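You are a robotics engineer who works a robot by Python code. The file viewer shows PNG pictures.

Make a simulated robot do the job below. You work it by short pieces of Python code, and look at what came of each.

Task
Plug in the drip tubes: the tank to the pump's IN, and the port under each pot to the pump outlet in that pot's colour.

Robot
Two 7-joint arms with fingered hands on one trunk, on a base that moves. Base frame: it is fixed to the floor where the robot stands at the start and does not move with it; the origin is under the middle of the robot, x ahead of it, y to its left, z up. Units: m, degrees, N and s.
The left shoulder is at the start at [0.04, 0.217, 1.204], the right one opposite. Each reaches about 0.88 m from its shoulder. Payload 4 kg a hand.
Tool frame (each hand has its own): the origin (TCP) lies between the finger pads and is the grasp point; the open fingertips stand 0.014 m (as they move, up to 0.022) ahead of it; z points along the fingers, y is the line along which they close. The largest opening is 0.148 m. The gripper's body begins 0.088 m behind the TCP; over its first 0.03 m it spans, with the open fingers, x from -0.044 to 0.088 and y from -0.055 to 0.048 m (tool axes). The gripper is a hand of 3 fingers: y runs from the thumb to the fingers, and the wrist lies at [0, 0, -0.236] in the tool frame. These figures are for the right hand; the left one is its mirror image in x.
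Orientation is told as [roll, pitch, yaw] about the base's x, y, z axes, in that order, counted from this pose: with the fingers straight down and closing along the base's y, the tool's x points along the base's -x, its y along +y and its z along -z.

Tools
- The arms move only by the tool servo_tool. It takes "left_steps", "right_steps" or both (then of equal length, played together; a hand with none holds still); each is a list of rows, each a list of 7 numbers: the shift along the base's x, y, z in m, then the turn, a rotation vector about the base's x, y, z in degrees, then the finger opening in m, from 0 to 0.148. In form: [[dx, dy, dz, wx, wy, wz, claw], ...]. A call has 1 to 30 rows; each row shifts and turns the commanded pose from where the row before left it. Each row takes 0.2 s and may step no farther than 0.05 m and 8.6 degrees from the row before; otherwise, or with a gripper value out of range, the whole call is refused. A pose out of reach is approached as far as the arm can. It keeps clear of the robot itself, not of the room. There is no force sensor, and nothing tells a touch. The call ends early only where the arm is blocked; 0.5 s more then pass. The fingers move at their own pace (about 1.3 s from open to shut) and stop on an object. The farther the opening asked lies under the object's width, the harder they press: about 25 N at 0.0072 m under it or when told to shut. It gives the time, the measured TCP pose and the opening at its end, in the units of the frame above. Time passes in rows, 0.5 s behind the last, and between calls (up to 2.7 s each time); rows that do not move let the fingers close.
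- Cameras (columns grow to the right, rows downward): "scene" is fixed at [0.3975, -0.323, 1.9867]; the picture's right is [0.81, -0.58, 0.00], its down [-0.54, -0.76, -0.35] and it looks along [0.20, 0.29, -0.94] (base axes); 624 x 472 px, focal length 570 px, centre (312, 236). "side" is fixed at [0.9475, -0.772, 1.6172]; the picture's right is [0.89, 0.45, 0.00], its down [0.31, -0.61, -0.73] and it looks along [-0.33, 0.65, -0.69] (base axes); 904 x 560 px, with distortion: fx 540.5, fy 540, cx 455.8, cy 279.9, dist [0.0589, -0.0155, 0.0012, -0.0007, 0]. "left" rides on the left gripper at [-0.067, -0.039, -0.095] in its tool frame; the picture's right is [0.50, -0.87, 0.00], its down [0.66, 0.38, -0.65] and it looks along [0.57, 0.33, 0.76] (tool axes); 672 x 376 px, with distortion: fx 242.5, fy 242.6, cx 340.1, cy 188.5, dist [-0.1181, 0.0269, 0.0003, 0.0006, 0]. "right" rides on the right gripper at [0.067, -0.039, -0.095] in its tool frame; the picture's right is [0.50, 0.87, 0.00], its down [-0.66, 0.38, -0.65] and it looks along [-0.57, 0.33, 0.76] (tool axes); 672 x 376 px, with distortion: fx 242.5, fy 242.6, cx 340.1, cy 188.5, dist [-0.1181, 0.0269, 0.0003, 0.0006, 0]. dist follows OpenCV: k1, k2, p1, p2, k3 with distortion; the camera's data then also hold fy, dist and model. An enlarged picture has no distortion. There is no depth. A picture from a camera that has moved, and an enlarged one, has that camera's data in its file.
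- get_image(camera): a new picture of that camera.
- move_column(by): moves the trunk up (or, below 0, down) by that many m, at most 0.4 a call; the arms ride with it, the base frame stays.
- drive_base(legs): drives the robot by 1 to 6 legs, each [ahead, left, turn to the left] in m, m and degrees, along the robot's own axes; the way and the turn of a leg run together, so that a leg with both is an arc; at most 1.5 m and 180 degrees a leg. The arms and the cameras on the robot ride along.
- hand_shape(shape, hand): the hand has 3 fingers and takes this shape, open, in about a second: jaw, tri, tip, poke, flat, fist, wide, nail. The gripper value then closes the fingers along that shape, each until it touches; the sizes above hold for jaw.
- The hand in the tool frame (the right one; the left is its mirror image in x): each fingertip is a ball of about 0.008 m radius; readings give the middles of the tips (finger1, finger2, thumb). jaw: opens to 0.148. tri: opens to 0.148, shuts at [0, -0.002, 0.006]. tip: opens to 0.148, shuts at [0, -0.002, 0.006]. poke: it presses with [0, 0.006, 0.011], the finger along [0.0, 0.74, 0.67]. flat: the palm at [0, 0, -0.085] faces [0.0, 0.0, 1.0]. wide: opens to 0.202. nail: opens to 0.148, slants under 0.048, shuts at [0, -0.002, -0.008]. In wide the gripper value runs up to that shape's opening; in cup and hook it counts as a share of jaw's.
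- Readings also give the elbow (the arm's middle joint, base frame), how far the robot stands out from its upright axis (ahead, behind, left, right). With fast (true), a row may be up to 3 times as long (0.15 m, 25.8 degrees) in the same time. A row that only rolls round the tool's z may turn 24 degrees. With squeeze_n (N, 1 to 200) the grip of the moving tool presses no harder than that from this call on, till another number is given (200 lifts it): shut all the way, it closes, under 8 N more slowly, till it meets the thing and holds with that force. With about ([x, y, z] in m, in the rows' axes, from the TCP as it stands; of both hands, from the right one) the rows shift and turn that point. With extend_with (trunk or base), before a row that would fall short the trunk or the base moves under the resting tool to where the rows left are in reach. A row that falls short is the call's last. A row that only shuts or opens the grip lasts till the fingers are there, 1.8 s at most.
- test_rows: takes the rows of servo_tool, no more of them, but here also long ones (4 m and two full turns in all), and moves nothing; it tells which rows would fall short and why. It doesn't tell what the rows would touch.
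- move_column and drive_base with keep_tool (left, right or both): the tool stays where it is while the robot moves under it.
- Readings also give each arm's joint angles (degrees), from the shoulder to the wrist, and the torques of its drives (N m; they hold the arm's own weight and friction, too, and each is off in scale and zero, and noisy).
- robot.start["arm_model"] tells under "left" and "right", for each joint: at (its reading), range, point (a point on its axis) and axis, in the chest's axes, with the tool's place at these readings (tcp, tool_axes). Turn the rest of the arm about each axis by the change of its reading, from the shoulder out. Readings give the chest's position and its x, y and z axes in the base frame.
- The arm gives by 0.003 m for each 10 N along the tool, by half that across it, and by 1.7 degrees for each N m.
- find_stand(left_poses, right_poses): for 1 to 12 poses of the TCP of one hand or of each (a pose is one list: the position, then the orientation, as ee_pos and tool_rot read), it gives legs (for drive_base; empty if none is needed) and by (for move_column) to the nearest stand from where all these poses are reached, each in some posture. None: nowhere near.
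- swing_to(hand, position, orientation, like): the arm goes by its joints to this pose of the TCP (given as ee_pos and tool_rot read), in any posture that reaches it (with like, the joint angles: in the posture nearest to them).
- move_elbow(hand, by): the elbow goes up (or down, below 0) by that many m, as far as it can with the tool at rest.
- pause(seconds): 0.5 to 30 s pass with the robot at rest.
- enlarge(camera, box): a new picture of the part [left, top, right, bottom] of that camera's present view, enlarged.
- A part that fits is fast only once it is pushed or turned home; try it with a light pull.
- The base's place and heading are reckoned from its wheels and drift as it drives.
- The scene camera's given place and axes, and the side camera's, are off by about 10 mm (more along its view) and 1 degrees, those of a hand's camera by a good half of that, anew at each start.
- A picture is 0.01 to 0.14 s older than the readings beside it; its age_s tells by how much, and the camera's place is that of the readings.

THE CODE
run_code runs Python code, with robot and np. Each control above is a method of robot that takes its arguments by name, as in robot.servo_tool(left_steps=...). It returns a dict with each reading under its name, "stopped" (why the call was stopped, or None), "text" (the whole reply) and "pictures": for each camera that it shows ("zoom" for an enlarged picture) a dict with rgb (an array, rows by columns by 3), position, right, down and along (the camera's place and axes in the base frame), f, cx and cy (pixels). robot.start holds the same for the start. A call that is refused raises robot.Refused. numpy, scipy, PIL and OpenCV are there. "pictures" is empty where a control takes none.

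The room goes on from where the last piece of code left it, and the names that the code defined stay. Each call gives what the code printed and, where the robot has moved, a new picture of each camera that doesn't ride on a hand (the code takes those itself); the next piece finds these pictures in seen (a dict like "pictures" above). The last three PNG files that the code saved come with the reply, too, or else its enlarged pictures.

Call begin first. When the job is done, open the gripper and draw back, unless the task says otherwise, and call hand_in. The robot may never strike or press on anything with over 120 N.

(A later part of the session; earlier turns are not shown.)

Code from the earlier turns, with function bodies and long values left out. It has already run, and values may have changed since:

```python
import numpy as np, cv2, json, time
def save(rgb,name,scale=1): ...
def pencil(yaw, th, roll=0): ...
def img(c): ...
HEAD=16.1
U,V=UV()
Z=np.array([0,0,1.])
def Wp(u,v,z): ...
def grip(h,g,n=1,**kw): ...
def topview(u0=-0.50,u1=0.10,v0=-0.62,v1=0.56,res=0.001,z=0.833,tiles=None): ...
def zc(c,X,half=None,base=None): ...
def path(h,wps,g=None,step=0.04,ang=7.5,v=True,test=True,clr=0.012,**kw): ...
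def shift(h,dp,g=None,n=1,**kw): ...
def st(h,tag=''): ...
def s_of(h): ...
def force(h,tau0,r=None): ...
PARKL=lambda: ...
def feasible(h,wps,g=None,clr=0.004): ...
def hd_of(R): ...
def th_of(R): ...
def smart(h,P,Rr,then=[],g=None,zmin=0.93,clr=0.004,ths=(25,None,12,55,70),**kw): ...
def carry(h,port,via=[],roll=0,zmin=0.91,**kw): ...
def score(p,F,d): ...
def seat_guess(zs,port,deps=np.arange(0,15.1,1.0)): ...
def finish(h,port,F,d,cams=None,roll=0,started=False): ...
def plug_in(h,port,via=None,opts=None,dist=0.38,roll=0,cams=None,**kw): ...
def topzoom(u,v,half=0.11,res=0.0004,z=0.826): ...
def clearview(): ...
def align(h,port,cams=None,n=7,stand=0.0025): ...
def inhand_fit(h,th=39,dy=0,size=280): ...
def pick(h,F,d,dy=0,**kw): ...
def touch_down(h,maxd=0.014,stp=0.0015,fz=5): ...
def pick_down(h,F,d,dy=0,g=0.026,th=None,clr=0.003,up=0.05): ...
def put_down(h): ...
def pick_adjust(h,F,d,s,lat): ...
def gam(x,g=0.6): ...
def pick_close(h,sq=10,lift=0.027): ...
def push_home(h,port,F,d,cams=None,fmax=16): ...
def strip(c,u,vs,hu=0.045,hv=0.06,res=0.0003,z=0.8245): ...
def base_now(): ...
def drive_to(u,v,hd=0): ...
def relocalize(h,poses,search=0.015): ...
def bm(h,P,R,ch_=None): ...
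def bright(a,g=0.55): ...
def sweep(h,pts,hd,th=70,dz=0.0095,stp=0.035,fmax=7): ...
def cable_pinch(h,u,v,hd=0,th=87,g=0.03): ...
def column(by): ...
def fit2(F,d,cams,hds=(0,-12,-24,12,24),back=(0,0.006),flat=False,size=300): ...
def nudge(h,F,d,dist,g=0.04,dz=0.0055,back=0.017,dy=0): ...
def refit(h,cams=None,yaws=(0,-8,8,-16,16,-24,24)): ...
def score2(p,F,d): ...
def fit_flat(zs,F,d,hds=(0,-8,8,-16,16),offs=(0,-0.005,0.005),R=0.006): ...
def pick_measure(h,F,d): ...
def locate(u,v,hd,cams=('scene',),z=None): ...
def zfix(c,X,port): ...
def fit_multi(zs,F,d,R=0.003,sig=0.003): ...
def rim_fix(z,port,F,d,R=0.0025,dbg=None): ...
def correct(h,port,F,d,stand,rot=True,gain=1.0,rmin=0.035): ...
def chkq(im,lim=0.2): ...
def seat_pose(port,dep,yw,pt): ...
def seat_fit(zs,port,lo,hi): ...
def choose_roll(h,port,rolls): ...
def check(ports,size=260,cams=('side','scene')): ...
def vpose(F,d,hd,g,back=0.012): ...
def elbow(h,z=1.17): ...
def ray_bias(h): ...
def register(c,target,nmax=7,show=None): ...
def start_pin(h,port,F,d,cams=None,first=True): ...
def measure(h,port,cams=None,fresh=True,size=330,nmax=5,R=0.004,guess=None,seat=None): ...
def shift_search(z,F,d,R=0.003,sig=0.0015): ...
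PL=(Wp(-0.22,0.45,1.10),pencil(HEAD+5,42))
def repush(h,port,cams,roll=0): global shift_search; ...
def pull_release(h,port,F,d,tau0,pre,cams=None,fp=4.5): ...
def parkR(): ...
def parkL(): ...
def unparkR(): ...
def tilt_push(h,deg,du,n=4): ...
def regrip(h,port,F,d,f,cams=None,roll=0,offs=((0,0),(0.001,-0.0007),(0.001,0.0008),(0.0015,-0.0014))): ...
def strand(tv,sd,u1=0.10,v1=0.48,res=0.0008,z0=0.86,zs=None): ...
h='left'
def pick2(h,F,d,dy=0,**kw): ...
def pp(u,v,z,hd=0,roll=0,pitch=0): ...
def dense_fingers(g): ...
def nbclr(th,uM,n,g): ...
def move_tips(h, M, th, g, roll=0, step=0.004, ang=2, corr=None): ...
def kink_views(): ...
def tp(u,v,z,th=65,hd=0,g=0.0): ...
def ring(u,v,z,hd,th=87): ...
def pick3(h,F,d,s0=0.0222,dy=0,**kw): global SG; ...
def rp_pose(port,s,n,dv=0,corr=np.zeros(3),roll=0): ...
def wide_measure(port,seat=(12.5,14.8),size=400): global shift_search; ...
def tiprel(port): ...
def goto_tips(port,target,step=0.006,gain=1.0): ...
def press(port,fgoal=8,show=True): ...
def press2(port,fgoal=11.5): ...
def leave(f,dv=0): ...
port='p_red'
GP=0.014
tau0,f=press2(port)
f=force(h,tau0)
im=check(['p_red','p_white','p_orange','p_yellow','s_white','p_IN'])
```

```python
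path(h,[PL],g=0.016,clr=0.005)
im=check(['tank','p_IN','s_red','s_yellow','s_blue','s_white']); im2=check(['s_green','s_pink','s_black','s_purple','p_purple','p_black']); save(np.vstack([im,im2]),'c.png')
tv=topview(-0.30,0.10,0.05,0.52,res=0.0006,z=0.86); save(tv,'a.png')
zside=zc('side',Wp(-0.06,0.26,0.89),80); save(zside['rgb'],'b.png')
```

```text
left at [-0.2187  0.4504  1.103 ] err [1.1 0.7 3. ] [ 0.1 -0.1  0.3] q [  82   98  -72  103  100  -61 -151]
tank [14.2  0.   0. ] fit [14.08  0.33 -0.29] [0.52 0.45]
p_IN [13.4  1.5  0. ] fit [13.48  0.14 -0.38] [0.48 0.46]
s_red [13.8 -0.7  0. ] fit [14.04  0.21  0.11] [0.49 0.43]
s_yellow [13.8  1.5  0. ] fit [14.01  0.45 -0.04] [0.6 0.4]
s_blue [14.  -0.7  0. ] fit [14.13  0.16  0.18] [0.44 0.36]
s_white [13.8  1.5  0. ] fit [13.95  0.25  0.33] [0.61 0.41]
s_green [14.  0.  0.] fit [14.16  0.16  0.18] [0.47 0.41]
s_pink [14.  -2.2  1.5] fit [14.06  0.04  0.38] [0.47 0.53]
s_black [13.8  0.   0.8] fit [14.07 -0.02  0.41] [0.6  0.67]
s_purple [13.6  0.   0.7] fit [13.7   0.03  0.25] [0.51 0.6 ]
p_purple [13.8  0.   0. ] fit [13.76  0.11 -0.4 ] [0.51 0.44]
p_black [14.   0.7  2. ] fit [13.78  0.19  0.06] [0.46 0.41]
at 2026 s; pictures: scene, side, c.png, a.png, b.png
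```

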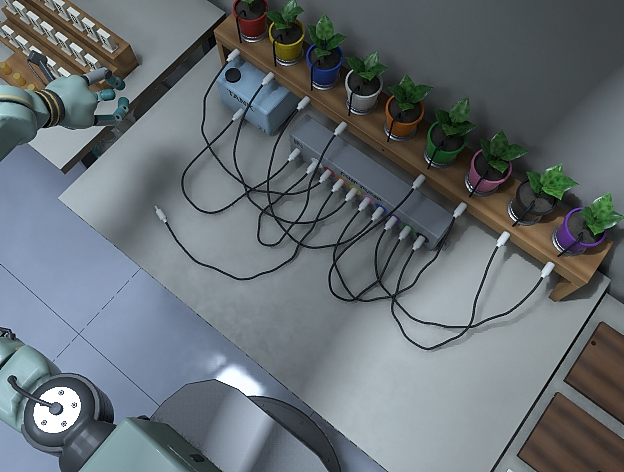

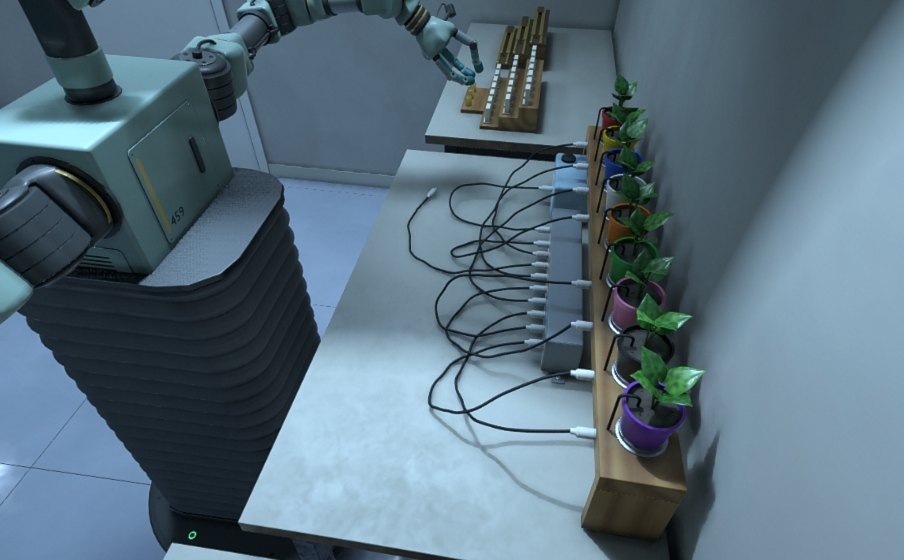

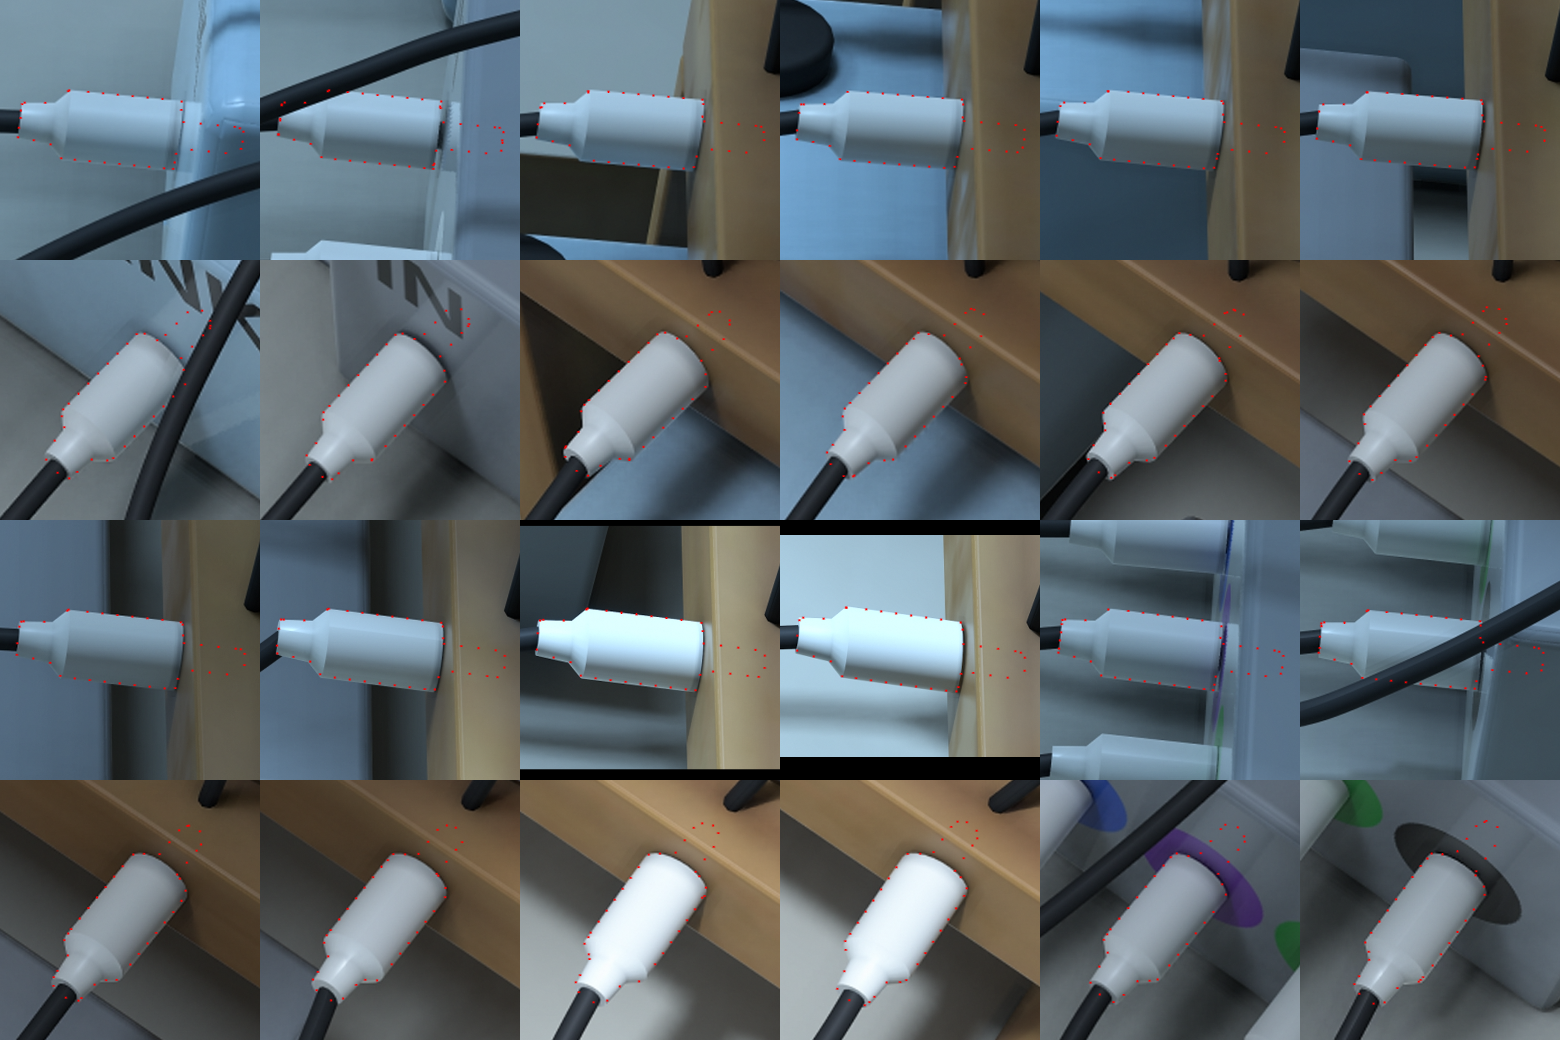

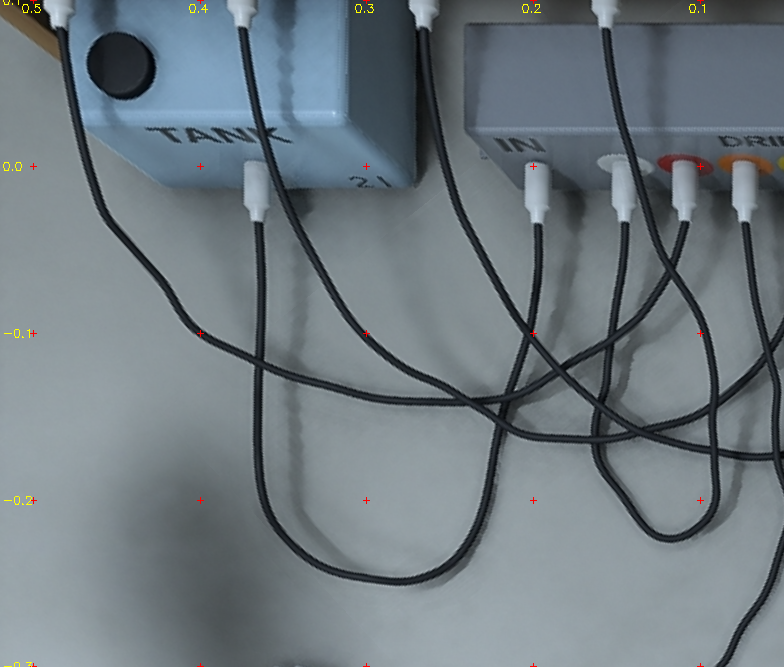

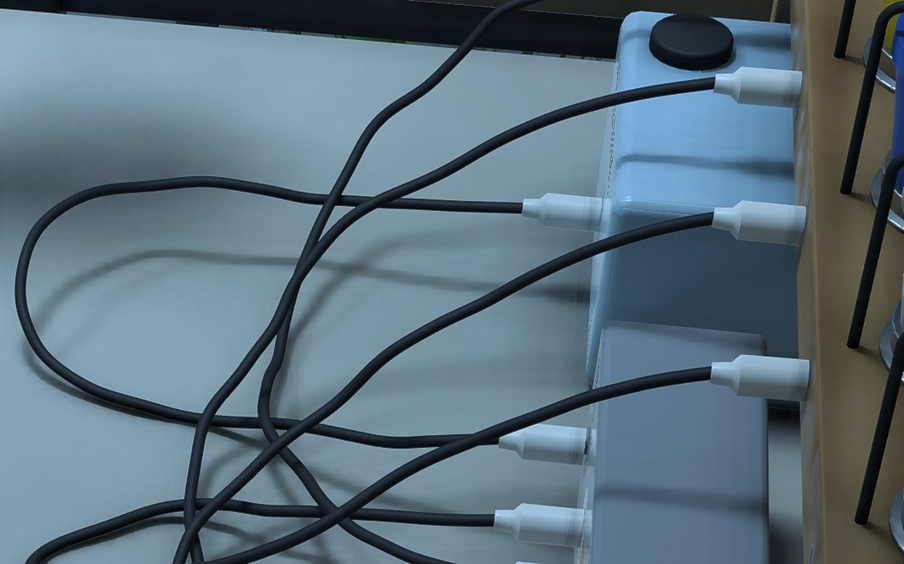

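```python
port='p_IN'; GP=0.014
path(h,[(Wp(-0.14,0.25,1.06),pencil(HEAD-5,42)),rp_pose(port,0.05,0.10,-0.04)],g=GP,clr=0.005); path(h,[rp_pose(port,0.040,0.020,-0.042)],g=GP,step=0.012,clr=0.004)
save(zc('side',Wp(-0.07,0.19,0.88),80)['rgb'],'c.png')
path(h,[rp_pose(port,0.042,0.018,0.002)],g=GP,step=0.006,clr=0.004); st(h)
F,d,im=wide_measure(port); save(im,'a.png'); print(tiprel(port).round(1))
save(zc('side',Wp(-0.07,0.19,0.88),80)['rgb'],'b.png')
```

```text
left at [-0.0499  0.153   0.9732] err [ 0.5 -3.1  2.6] [ 0.2 -0.4  0.2] q [ 75  56 -82 108  57 -70 -97]
left at [-0.0384  0.1508  0.8939] err [ 2.  -2.9  3.3] [ 0.2 -0.4  0.2] q [ 66  52 -83 100  45 -62 -96]
left at [-0.0406  0.1954  0.8921] err [ 1.6 -2.4  3.5] [ 0.2 -0.4  0.2] q [  66   57  -84   98   46  -54 -102]
 gap 0.0142 [[-13.3, 7.1, 6.0], [13.2, 8.1, 5.9], [0.0, -15.5, 6.5]] z [0.8828 0.8821 0.8996] err [ 1.6 -2.4  3.5]
>> seat depth 13.7 yaw 0.0 pitch 2.0 [0.44 0.58] camshift [-1.  -1.6  0.2] IH [-1.5 -2.3 52.1] [ 0.   -0.68  0.73]
[[-41.4  11.9  22.8]
 [-42.  -14.6  22. ]
 [-26.2  -1.4  39.6]]
at 2033 s; pictures: scene, side, c.png, a.png, b.png
```

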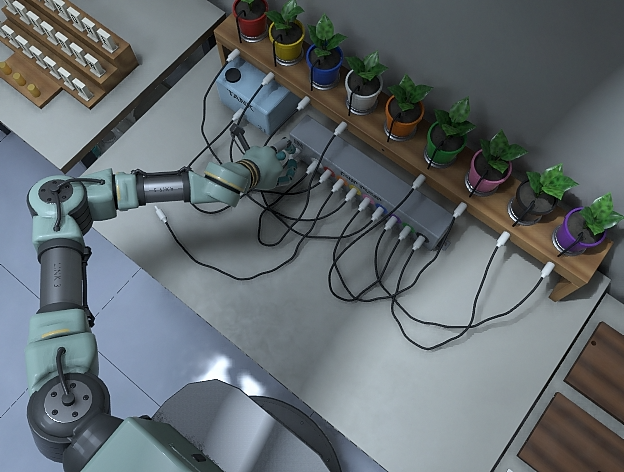

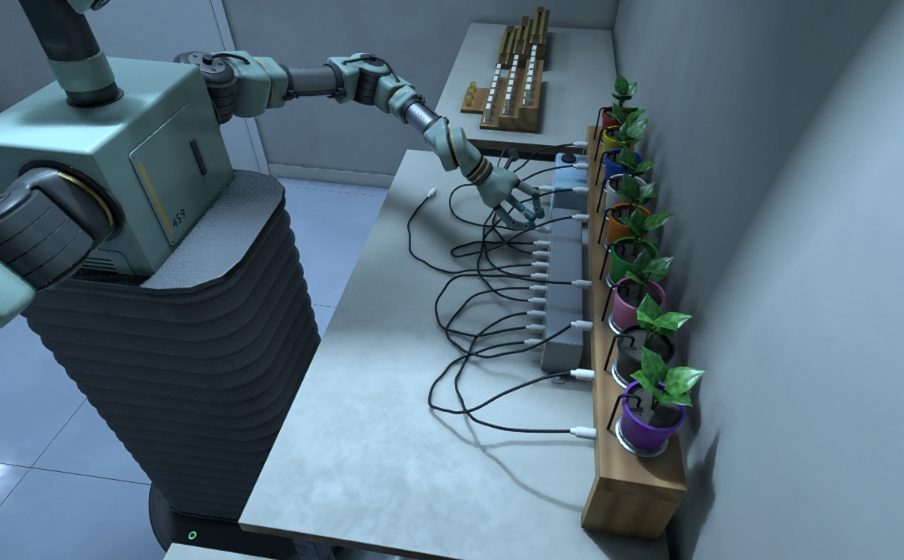

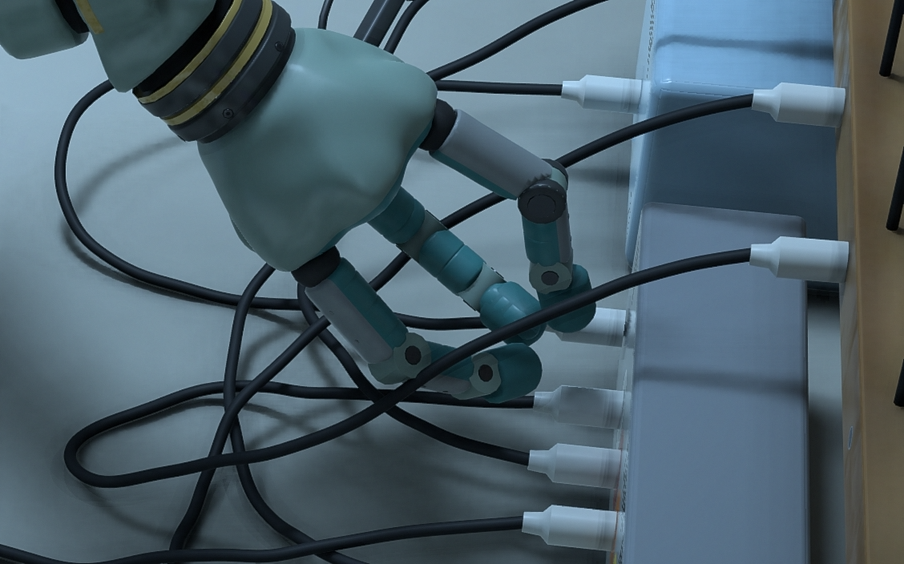

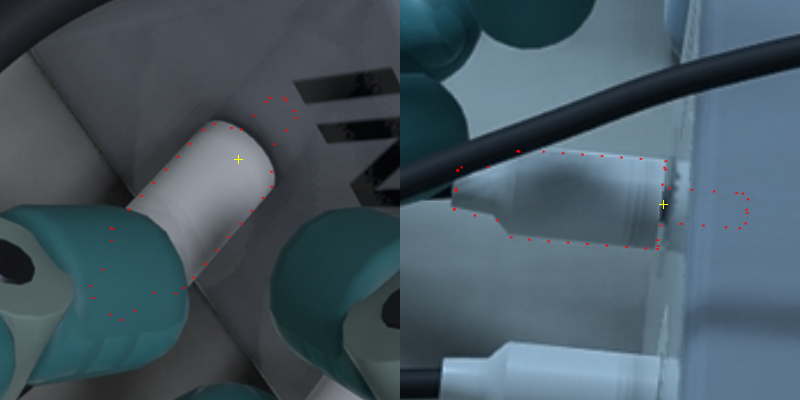

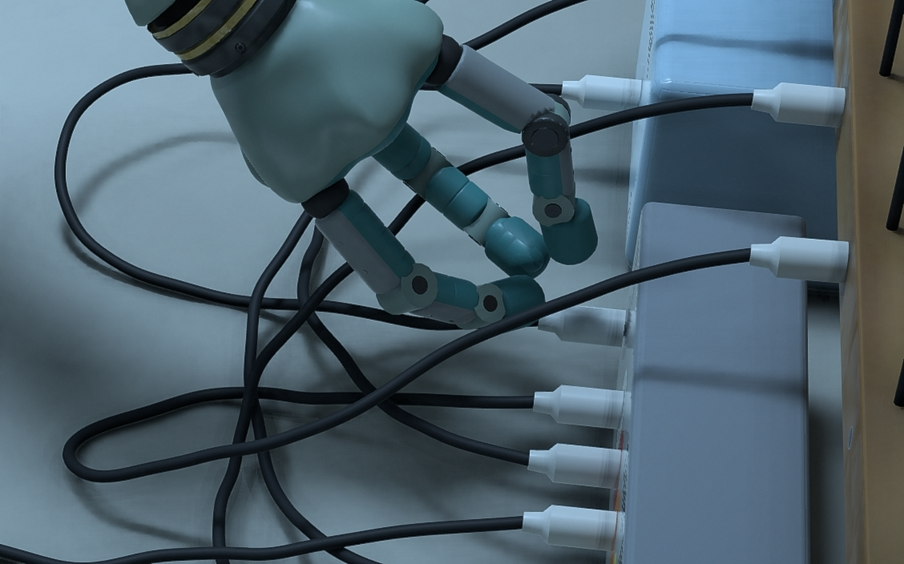

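```python
tau0,f=press2(port)
```

```text
>> seat depth 13.7 yaw 0.0 pitch 2.0 [0.42 0.58] camshift [-1.  -1.6  0.2] IH [-1.5 -2.3 52.1] [ 0.   -0.68  0.73]
>> seat depth 14.5 yaw 0.0 pitch 2.0 [0.43 0.48] camshift [-0.5 -1.1  0.3] IH [ 0.3 -9.  39.9] [-0.   -0.68  0.73]
>> seat depth 14.7 yaw -3.0 pitch 3.5 [0.38 0.45] camshift [-1.2 -0.5 -0.5] IH [  1.4 -15.2  32.8] [ 0.05 -0.7   0.71]
[[-34.3, 15.3, -0.7], [-34.8, -11.5, -0.5], [-19.0, 1.7, 17.0]]
>> seat depth 14.5 yaw 0.7 pitch 1.3 [0.28 0.44] camshift [-1.1 -1.1 -0.1] IH [ -1.  -14.7  32.5] [-0.01 -0.67  0.74]
[[-33.8, 12.6, -0.3], [-34.3, -14.2, -0.1], [-18.5, -1.0, 17.5]]
 gap 0.0075 [[-9.5, 4.2, 5.5], [8.8, 4.4, 3.8], [-0.1, -8.7, 4.8]] z [0.8641 0.8651 0.8744] err [ 0.6 -1.2  4.5]
f [ 3.9 -0.1 -1.9] sep 22.2 u -29.6
f [ 9.8 -1.2 -2.6] sep 20.4 u -26.6
f [13.3 -1.  -3.1] sep 21.5 u -26.3
>> seat depth 14.8 yaw 0.8 pitch 2.7 [0.34 0.38] camshift [-1.3 -1.6  0.2] IH [ -0.5 -11.   28.1] [-0.01 -0.69  0.72]
[[-27.4, 10.9, 0.3], [-27.0, -10.6, 0.7], [-14.8, -0.7, 15.9]]
 gap 0.0096 [[-11.6, 7.0, 6.4], [9.9, 6.5, 6.3], [0.0, -13.0, 5.5]] z [0.8621 0.8624 0.8777] err [-1.9 -1.5  5.1]
at 2040 s; pictures: scene, side, a.png
```

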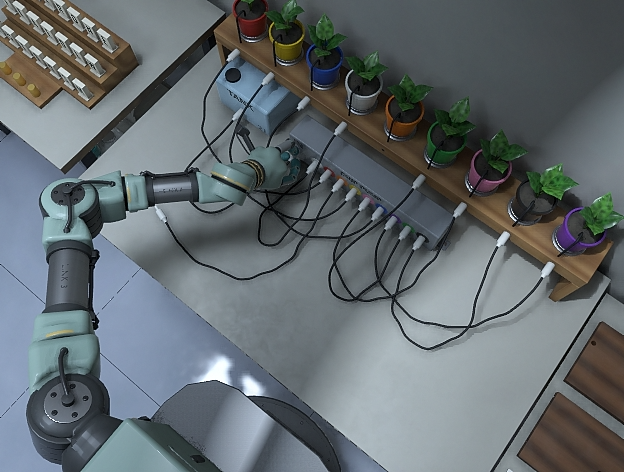

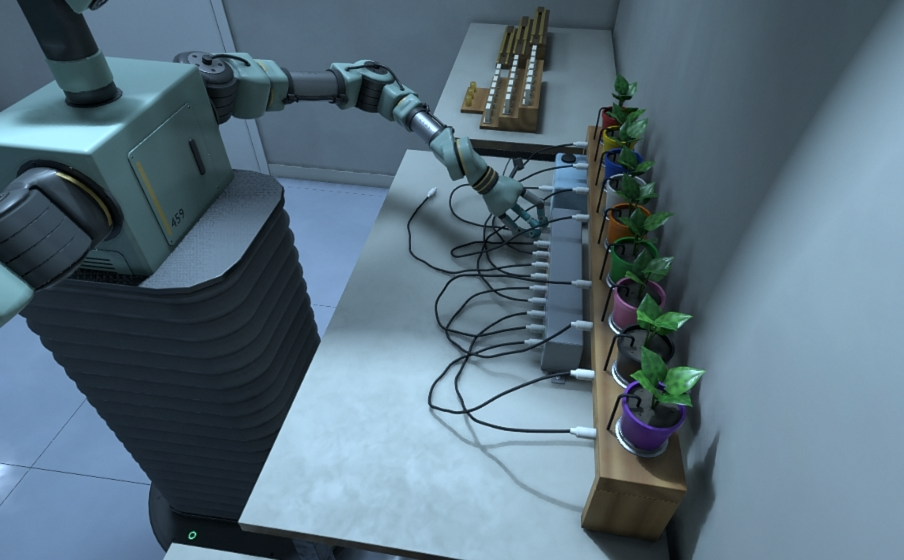

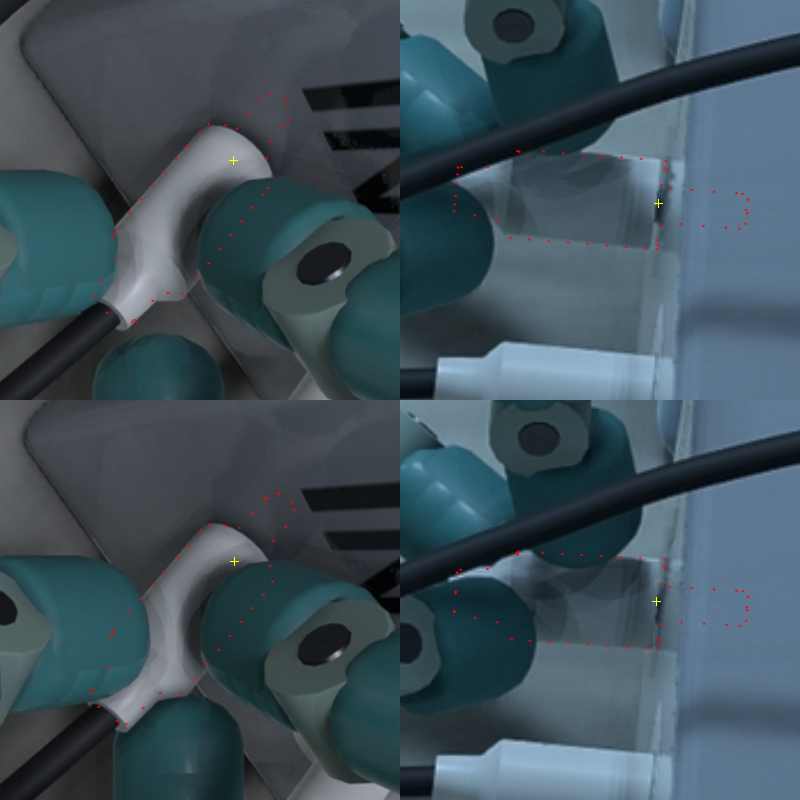

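```python
shift(h,0.0006*Z+0.0016*U+0.0004*V,n=2); f=force(h,tau0); print(f); st(h)
F,d,im=wide_measure(port); save(im,'a.png')
leave(f,dv=-0.04)
path(h,[(Wp(-0.16,0.30,1.09),pencil(HEAD-5,42)),PL],g=0.016,clr=0.005)
im=check(['p_IN','p_white','p_red','s_blue','s_white','p_blue']); save(im,'c.png')
tv=topview(-0.30,0.10,-0.25,0.28,res=0.0006,z=0.86); save(tv,'b.png')
```

```text
[14.5 -1.  -1.7]
 gap 0.0105 [[-11.6, 7.0, 6.4], [12.0, 6.1, 6.0], [0.0, -13.0, 5.5]] z [0.861  0.8618 0.8766] err [-3.2 -1.   3.4]
>> seat depth 14.7 yaw 0.0 pitch 2.0 [0.31 0.33] camshift [-1.1 -1.3  0.2] IH [  0.4 -11.   28. ] [ 0.   -0.68  0.73]
left at [-0.2198  0.4496  1.1056] err [ 0.3 -0.4  5.6] [ 0.1 -0.2  0.1] q [  84   98  -72  102  101  -63 -151]
p_IN [14.5  0.8  0. ] fit [14.3   0.03 -0.16] [0.53 0.43]
p_white [14.6 -0.8  2. ] fit [14.29  0.21 -0.43] [0.47 0.48]
p_red [14.5  0.7  0. ] fit [14.41 -0.08  0.01] [0.62 0.42]
s_blue [14.  0.  0.] fit [14.   -0.17  0.46] [0.5 0.4]
s_white [13.8  1.5  0. ] fit [13.94  0.25  0.33] [0.62 0.41]
p_blue [14.  0.  2.] fit [13.82  0.1   0.08] [0.62 0.44]
at 2052 s; pictures: scene, side, a.png, c.png, b.png
```

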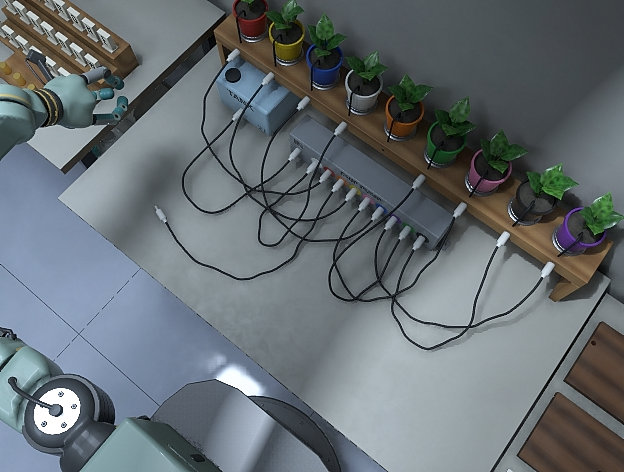

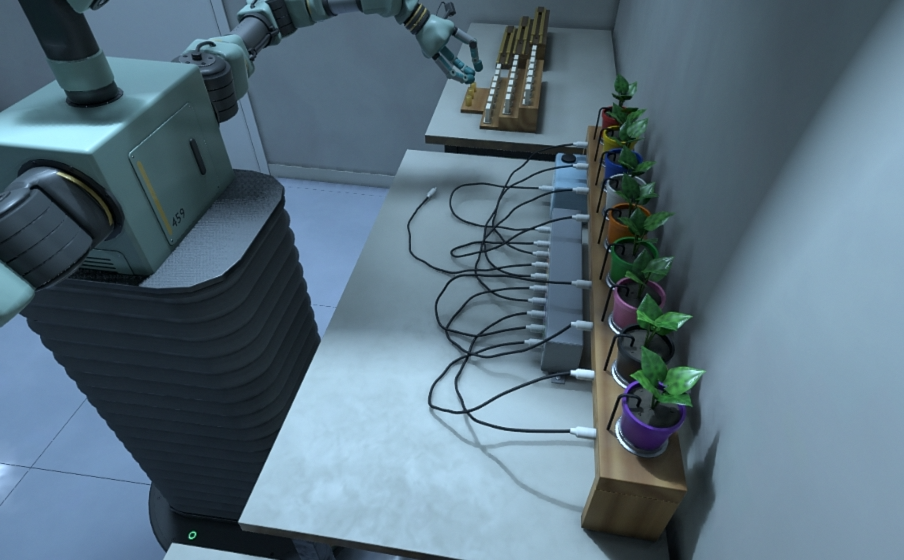

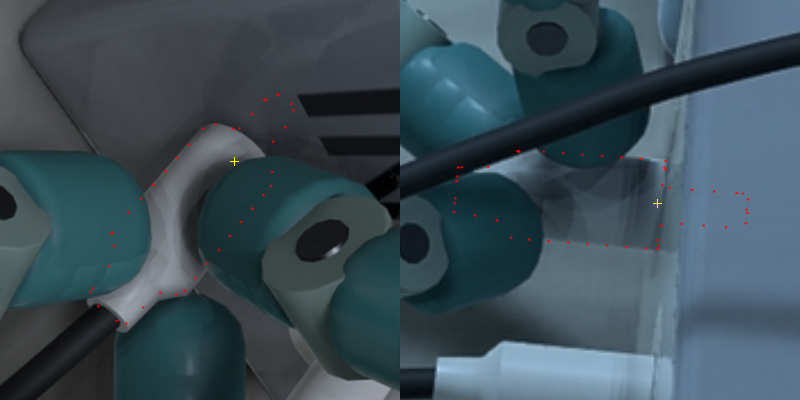

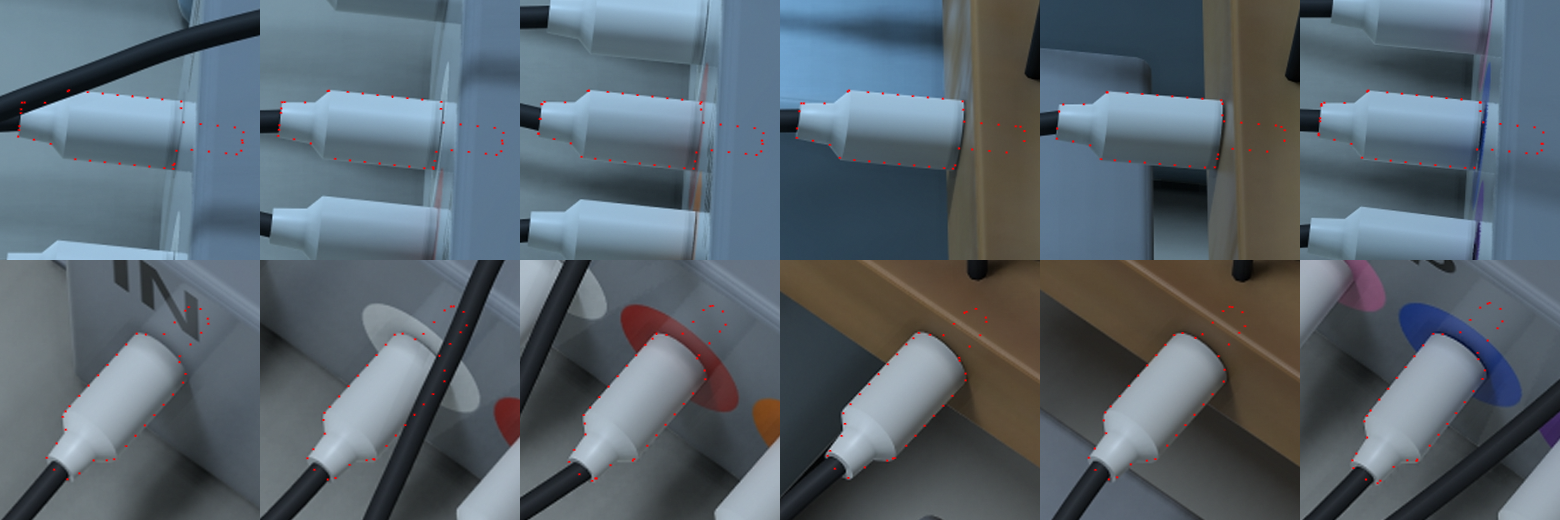

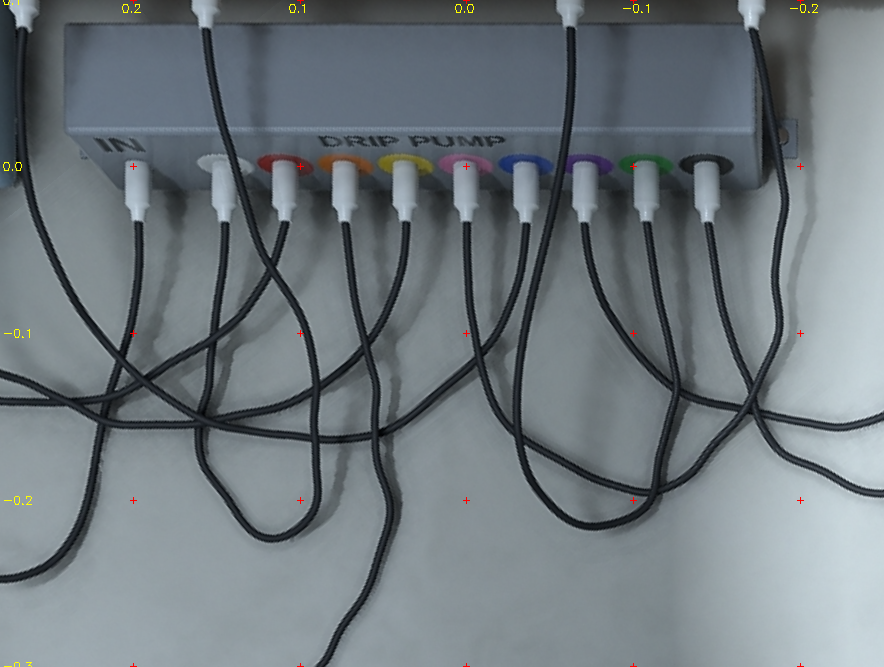

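```python
port='p_blue'; GP=0.014
w=[(Wp(-0.15,0.2,1.07),pencil(HEAD-5,42)),rp_pose(port,0.055,0.10,0.062),rp_pose(port,0.042,0.020,0.06),rp_pose(port,0.042,0.018,0.002)]
print(feasible(h,w+[rp_pose(port,0.03,0,0),rp_pose('p_purple',0.042,0.018,0),rp_pose('p_purple',0.03,0,0)],GP,0.002))
path(h,w[:2],g=GP,clr=0.005); path(h,w[2:3],g=GP,step=0.012,clr=0.004)
path(h,w[3:],g=GP,step=0.006,clr=0.004); st(h)
F,d,im=wide_measure(port); save(im,'a.png'); print(tiprel(port).round(1))
save(zc('side',Wp(-0.07,-0.04,0.88),90)['rgb'],'b.png')
```

```text
(True, 'every row is in reach')
left at [-0.0543  0.0233  0.9769] err [ 1.  -2.5  6.1] [ 0.4 -0.4  0.1] q [ 76  40 -84 112  58 -90 -77]
left at [-0.0406  0.0233  0.8957] err [ 1.1 -0.4  4.9] [ 0.4 -0.3 -0.1] q [ 68  38 -86 103  45 -80 -80]
left at [-0.0411 -0.0362  0.8936] err [ 1.  -2.   4.8] [ 0.4 -0.3 -0.1] q [ 68  30 -86 101  46 -87 -75]
 gap 0.0141 [[-13.5, 6.4, 6.3], [13.0, 7.8, 6.0], [0.1, -15.1, 5.7]] z [0.8847 0.8837 0.9014] err [ 1.  -2.   4.8]
>> seat depth 14.2 yaw -0.7 pitch 2.0 [0.47 0.59] camshift [-0.1 -1.   0.5] IH [ 0.1 -2.5 52. ] [ 0.01 -0.68  0.74]
[[-40.2  13.8  22.8]
 [-41.4 -12.7  21.8]
 [-26.7   0.1  39.5]]
at 2060 s; pictures: scene, side, a.png, b.png
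```

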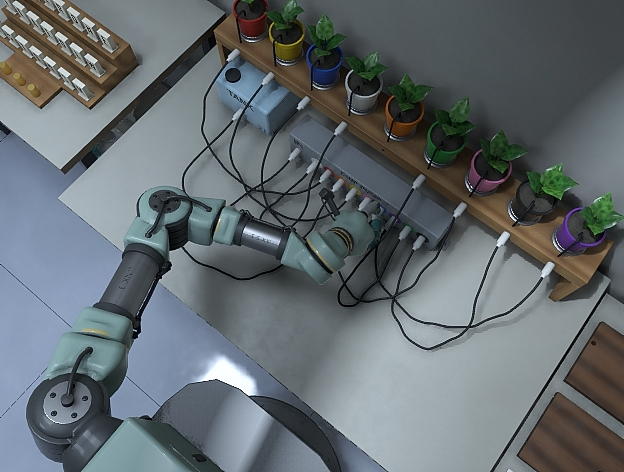

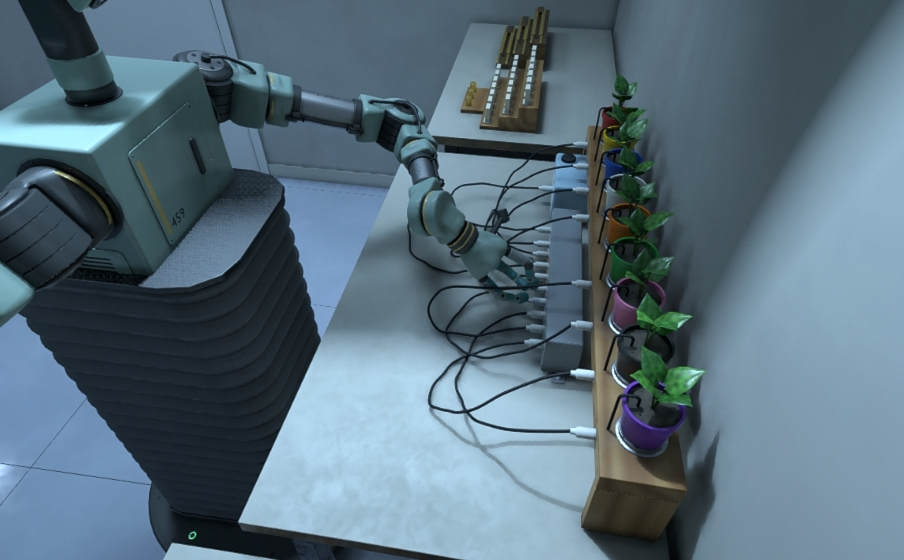

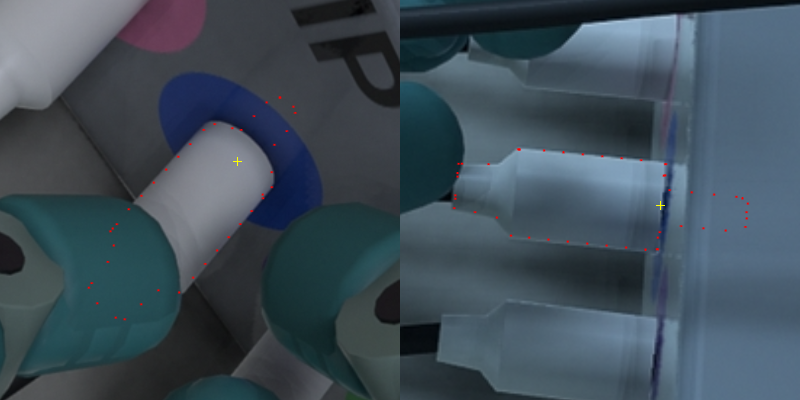

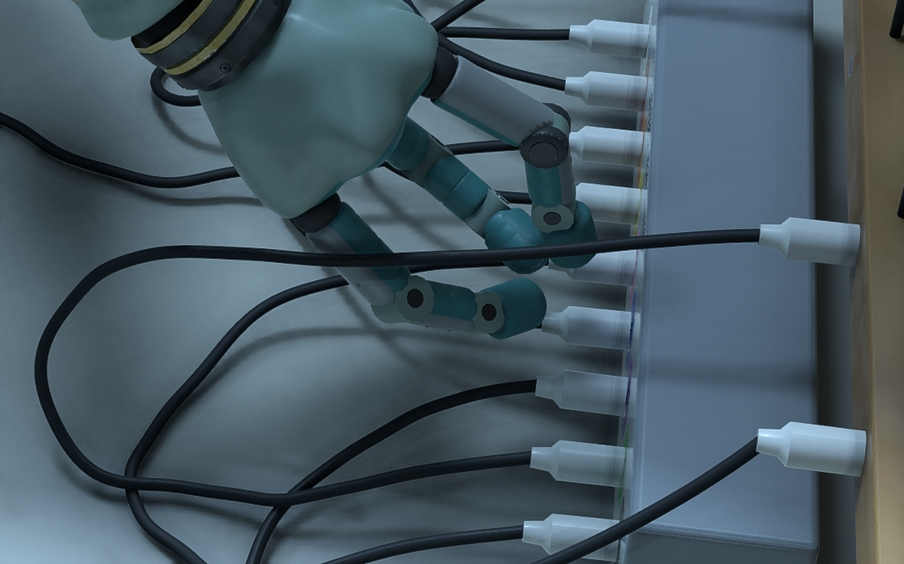

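```python
tau0,f=press2(port,fgoal=12.5)
```

```text
>> seat depth 14.2 yaw -0.7 pitch 2.0 [0.46 0.59] camshift [-0.1 -1.   0.5] IH [ 0.1 -2.5 52. ] [ 0.01 -0.68  0.74]
>> seat depth 14.2 yaw 0.0 pitch 2.0 [0.51 0.53] camshift [-0.4 -2.6  1.3] IH [-1.1 -8.4 42.2] [-0.   -0.68  0.74]
>> seat depth 14.2 yaw 0.0 pitch 2.0 [0.31 0.5 ] camshift [-1.5 -1.  -0.3] IH [ -0.8 -15.8  31.7] [-0.   -0.68  0.74]
[[-33.4, 12.9, -0.5], [-34.6, -13.6, -1.4], [-19.8, -0.8, 16.2]]
 gap 0.0099 [[-8.2, 2.9, 4.2], [8.0, 3.4, 3.9], [0.9, -7.1, 2.5]] z [0.866  0.8658 0.8746] err [ 0.  -3.2  6.7]
f [-0.7 -0.5  0.3] sep 24.2 u -29.3
f [ 2.5 -0.6  0.9] sep 22.2 u -26.8
f [ 6.  -0.5  2.2] sep 23.2 u -27.3
f [ 9.9 -1.4  2.3] sep 21.4 u -26.5
f [12.4 -2.1  1.3] sep 23.4 u -26.5
f [16.4 -2.9  0.2] sep 23.4 u -25.2
>> seat depth 14.8 yaw 0.8 pitch 2.7 [0.33 0.42] camshift [-0.9 -0.  -0.5] IH [ -1.  -12.5  24.9] [-0.02 -0.69  0.72]
[[-26.2, 11.2, -2.9], [-25.7, -12.2, -2.1], [-13.8, -1.1, 11.8]]
 gap 0.0092 [[-12.1, 7.3, 6.2], [11.3, 6.3, 6.0], [0.1, -12.0, 5.9]] z [0.8595 0.8602 0.8742] err [-4.9 -2.5  4.8]
at 2069 s; pictures: scene, side, a.png
```

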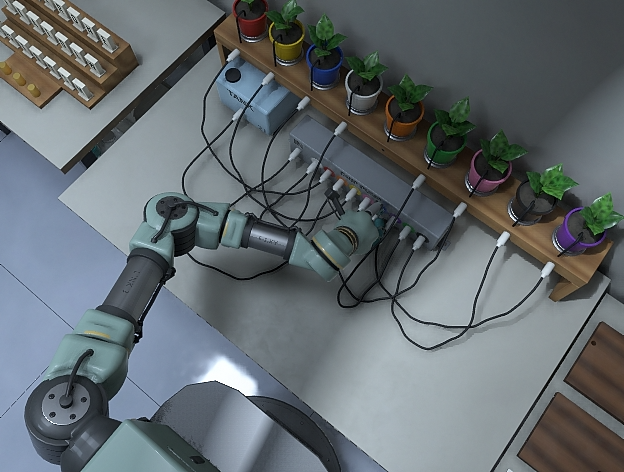

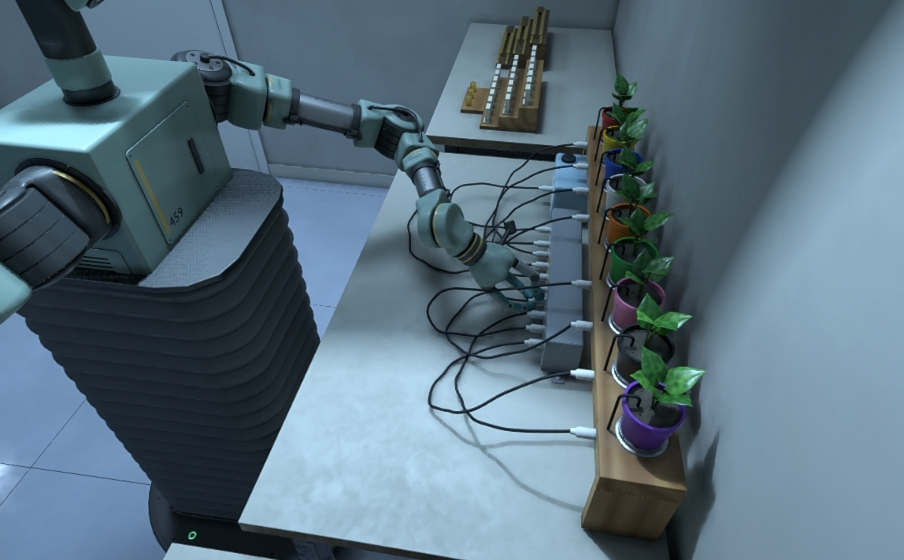

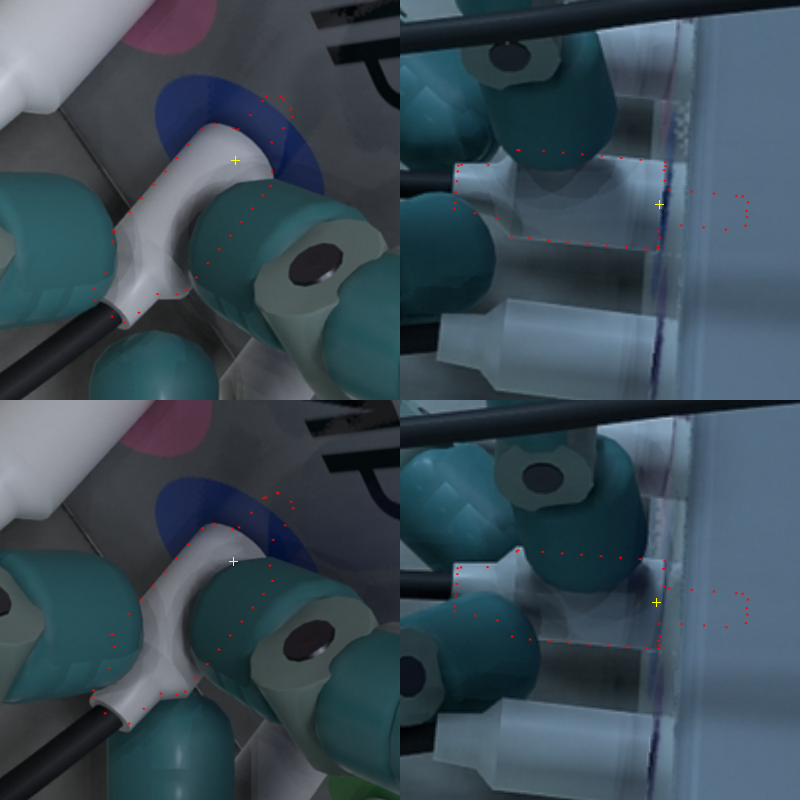

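```python
shift(h,0.0014*Z+0.0008*V,n=2); f=force(h,tau0); print(f)
shift(h,-min(0.006,0.00045*f[0])*U,n=3); grip(h,0.014)
shift(h,-0.002*U+0.008*Z,n=3); shift(h,-0.004*U+0.012*Z,n=3)
port='p_purple'
path(h,[rp_pose(port,0.042,0.017,0.002)],g=GP,step=0.006,clr=0.004); st(h)
F,d,im=wide_measure(port); save(im,'a.png'); print(tiprel(port).round(1))
save(zc('side',Wp(-0.07,-0.06,0.88),90)['rgb'],'b.png')
```

```text
[13.7 -0.9  4.6]
left at [-0.0407 -0.0741  0.893 ] err [ 1.9 -3.6  5.2] [ 0.3 -0.2  0.1] q [ 68  24 -86  98  47 -90 -73]
 gap 0.0138 [[-12.3, 7.7, 6.1], [13.1, 8.8, 5.6], [0.0, -14.0, 5.6]] z [0.8832 0.8826 0.9   ] err [ 1.9 -3.6  5.2]
>> seat depth 14.2 yaw 0.7 pitch 0.0 [0.47 0.56] camshift [-0.7 -0.8 -0. ] IH [-2.  -2.9 51. ] [-0.01 -0.65  0.76]
[[-40.7  10.2  21.2]
 [-41.8 -15.2  20.6]
 [-26.9  -2.1  38. ]]
at 2076 s; pictures: scene, side, a.png, b.png
```

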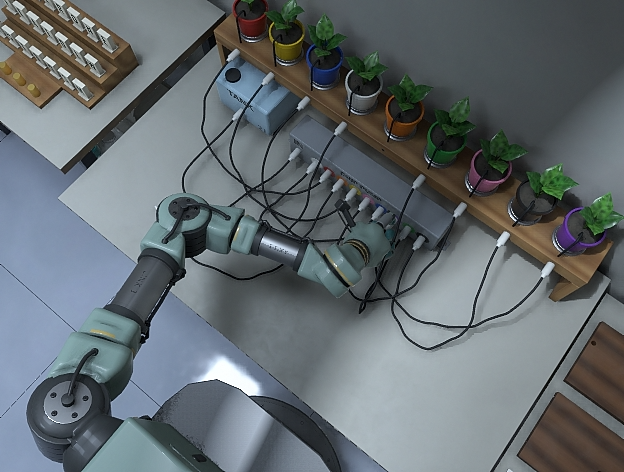

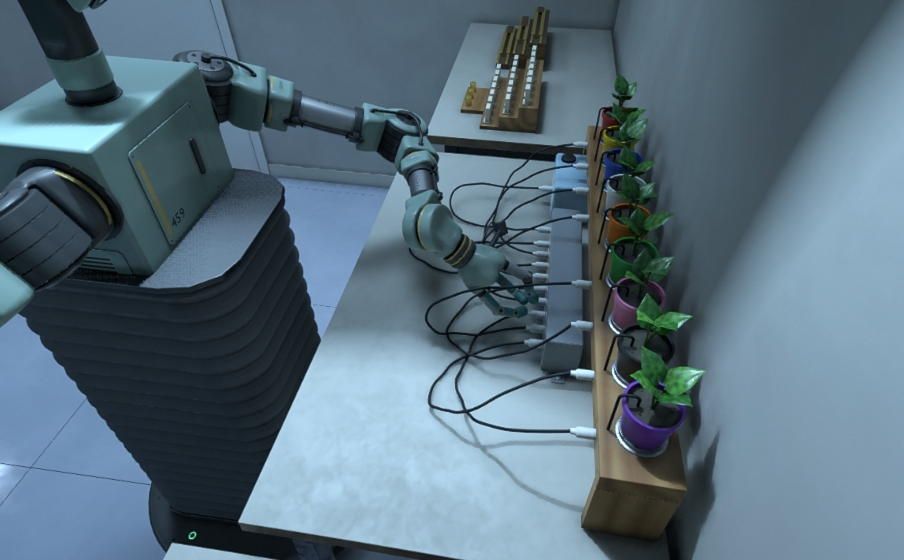

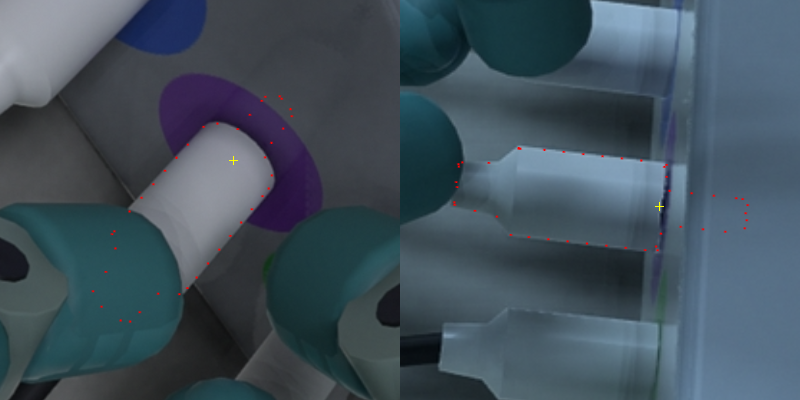

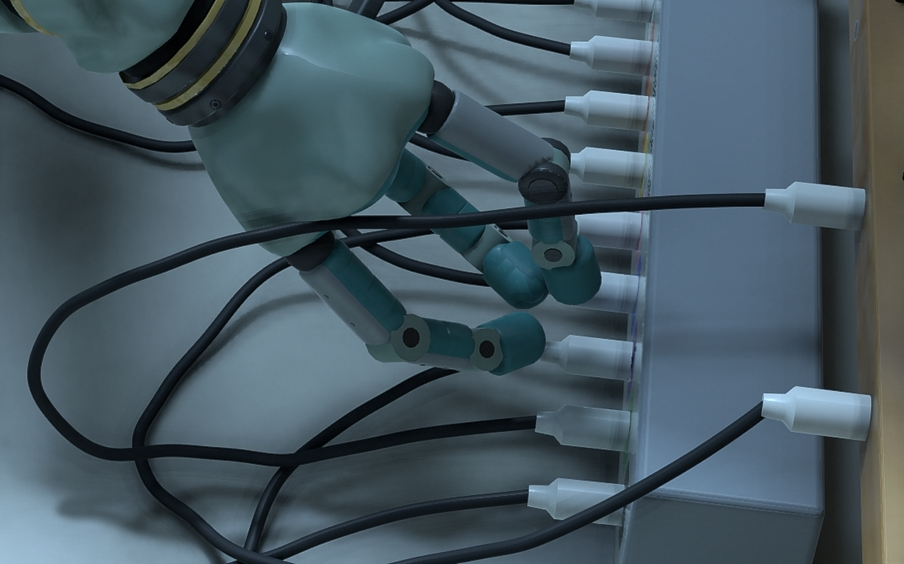

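```python
tau0,f=press2(port,fgoal=12.5)
```

```text
>> seat depth 14.2 yaw 0.7 pitch 0.0 [0.47 0.55] camshift [-0.7 -0.8 -0. ] IH [-2.  -2.9 51. ] [-0.01 -0.65  0.76]
>> seat depth 14.2 yaw -0.7 pitch 1.4 [0.49 0.55] camshift [-1.3 -1.7  0.1] IH [-0.2 -8.5 40.9] [ 0.01 -0.67  0.74]
>> seat depth 14.2 yaw -0.8 pitch 1.5 [0.39 0.51] camshift [-1.8 -1.9  0.1] IH [  1.2 -15.5  32.4] [ 0.01 -0.67  0.74]
[[-34.8, 13.7, -0.6], [-35.9, -11.7, -1.2], [-21.0, 1.4, 16.1]]
>> seat depth 14.0 yaw 0.0 pitch 2.0 [0.39 0.49] camshift [-0.9 -0.9 -0. ] IH [  0.7 -15.2  30.9] [-0.   -0.68  0.74]
[[-33.7, 13.0, -1.4], [-34.7, -12.4, -2.0], [-19.9, 0.7, 15.3]]
 gap 0.0088 [[-11.3, 5.8, 5.7], [11.2, 7.2, 6.9], [0.2, -11.9, 5.3]] z [0.8621 0.8602 0.8758] err [ 1.9 -2.   3.5]
f [2.3 0.6 0.2] sep 22.7 u -27.2
f [4.9 1.1 1.4] sep 22.7 u -27.7
f [12.4 -0.1 -0.5] sep 22.7 u -26.1
f [14.5 -0.3 -0.7] sep 22.3 u -25.9
>> seat depth 14.7 yaw 0.8 pitch 2.7 [0.29 0.39] camshift [-1.  -2.1  0.7] IH [ -1.8 -11.7  26.5] [-0.02 -0.69  0.72]
[[-26.5, 9.8, -1.8], [-25.9, -12.5, -0.1], [-15.1, -2.0, 13.8]]
 gap 0.0085 [[-11.6, 7.4, 7.0], [10.7, 5.6, 6.3], [0.2, -11.9, 5.3]] z [0.8606 0.8624 0.8763] err [-4.2 -4.5  4.1]
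at 2084 s; pictures: scene, side, a.png
```

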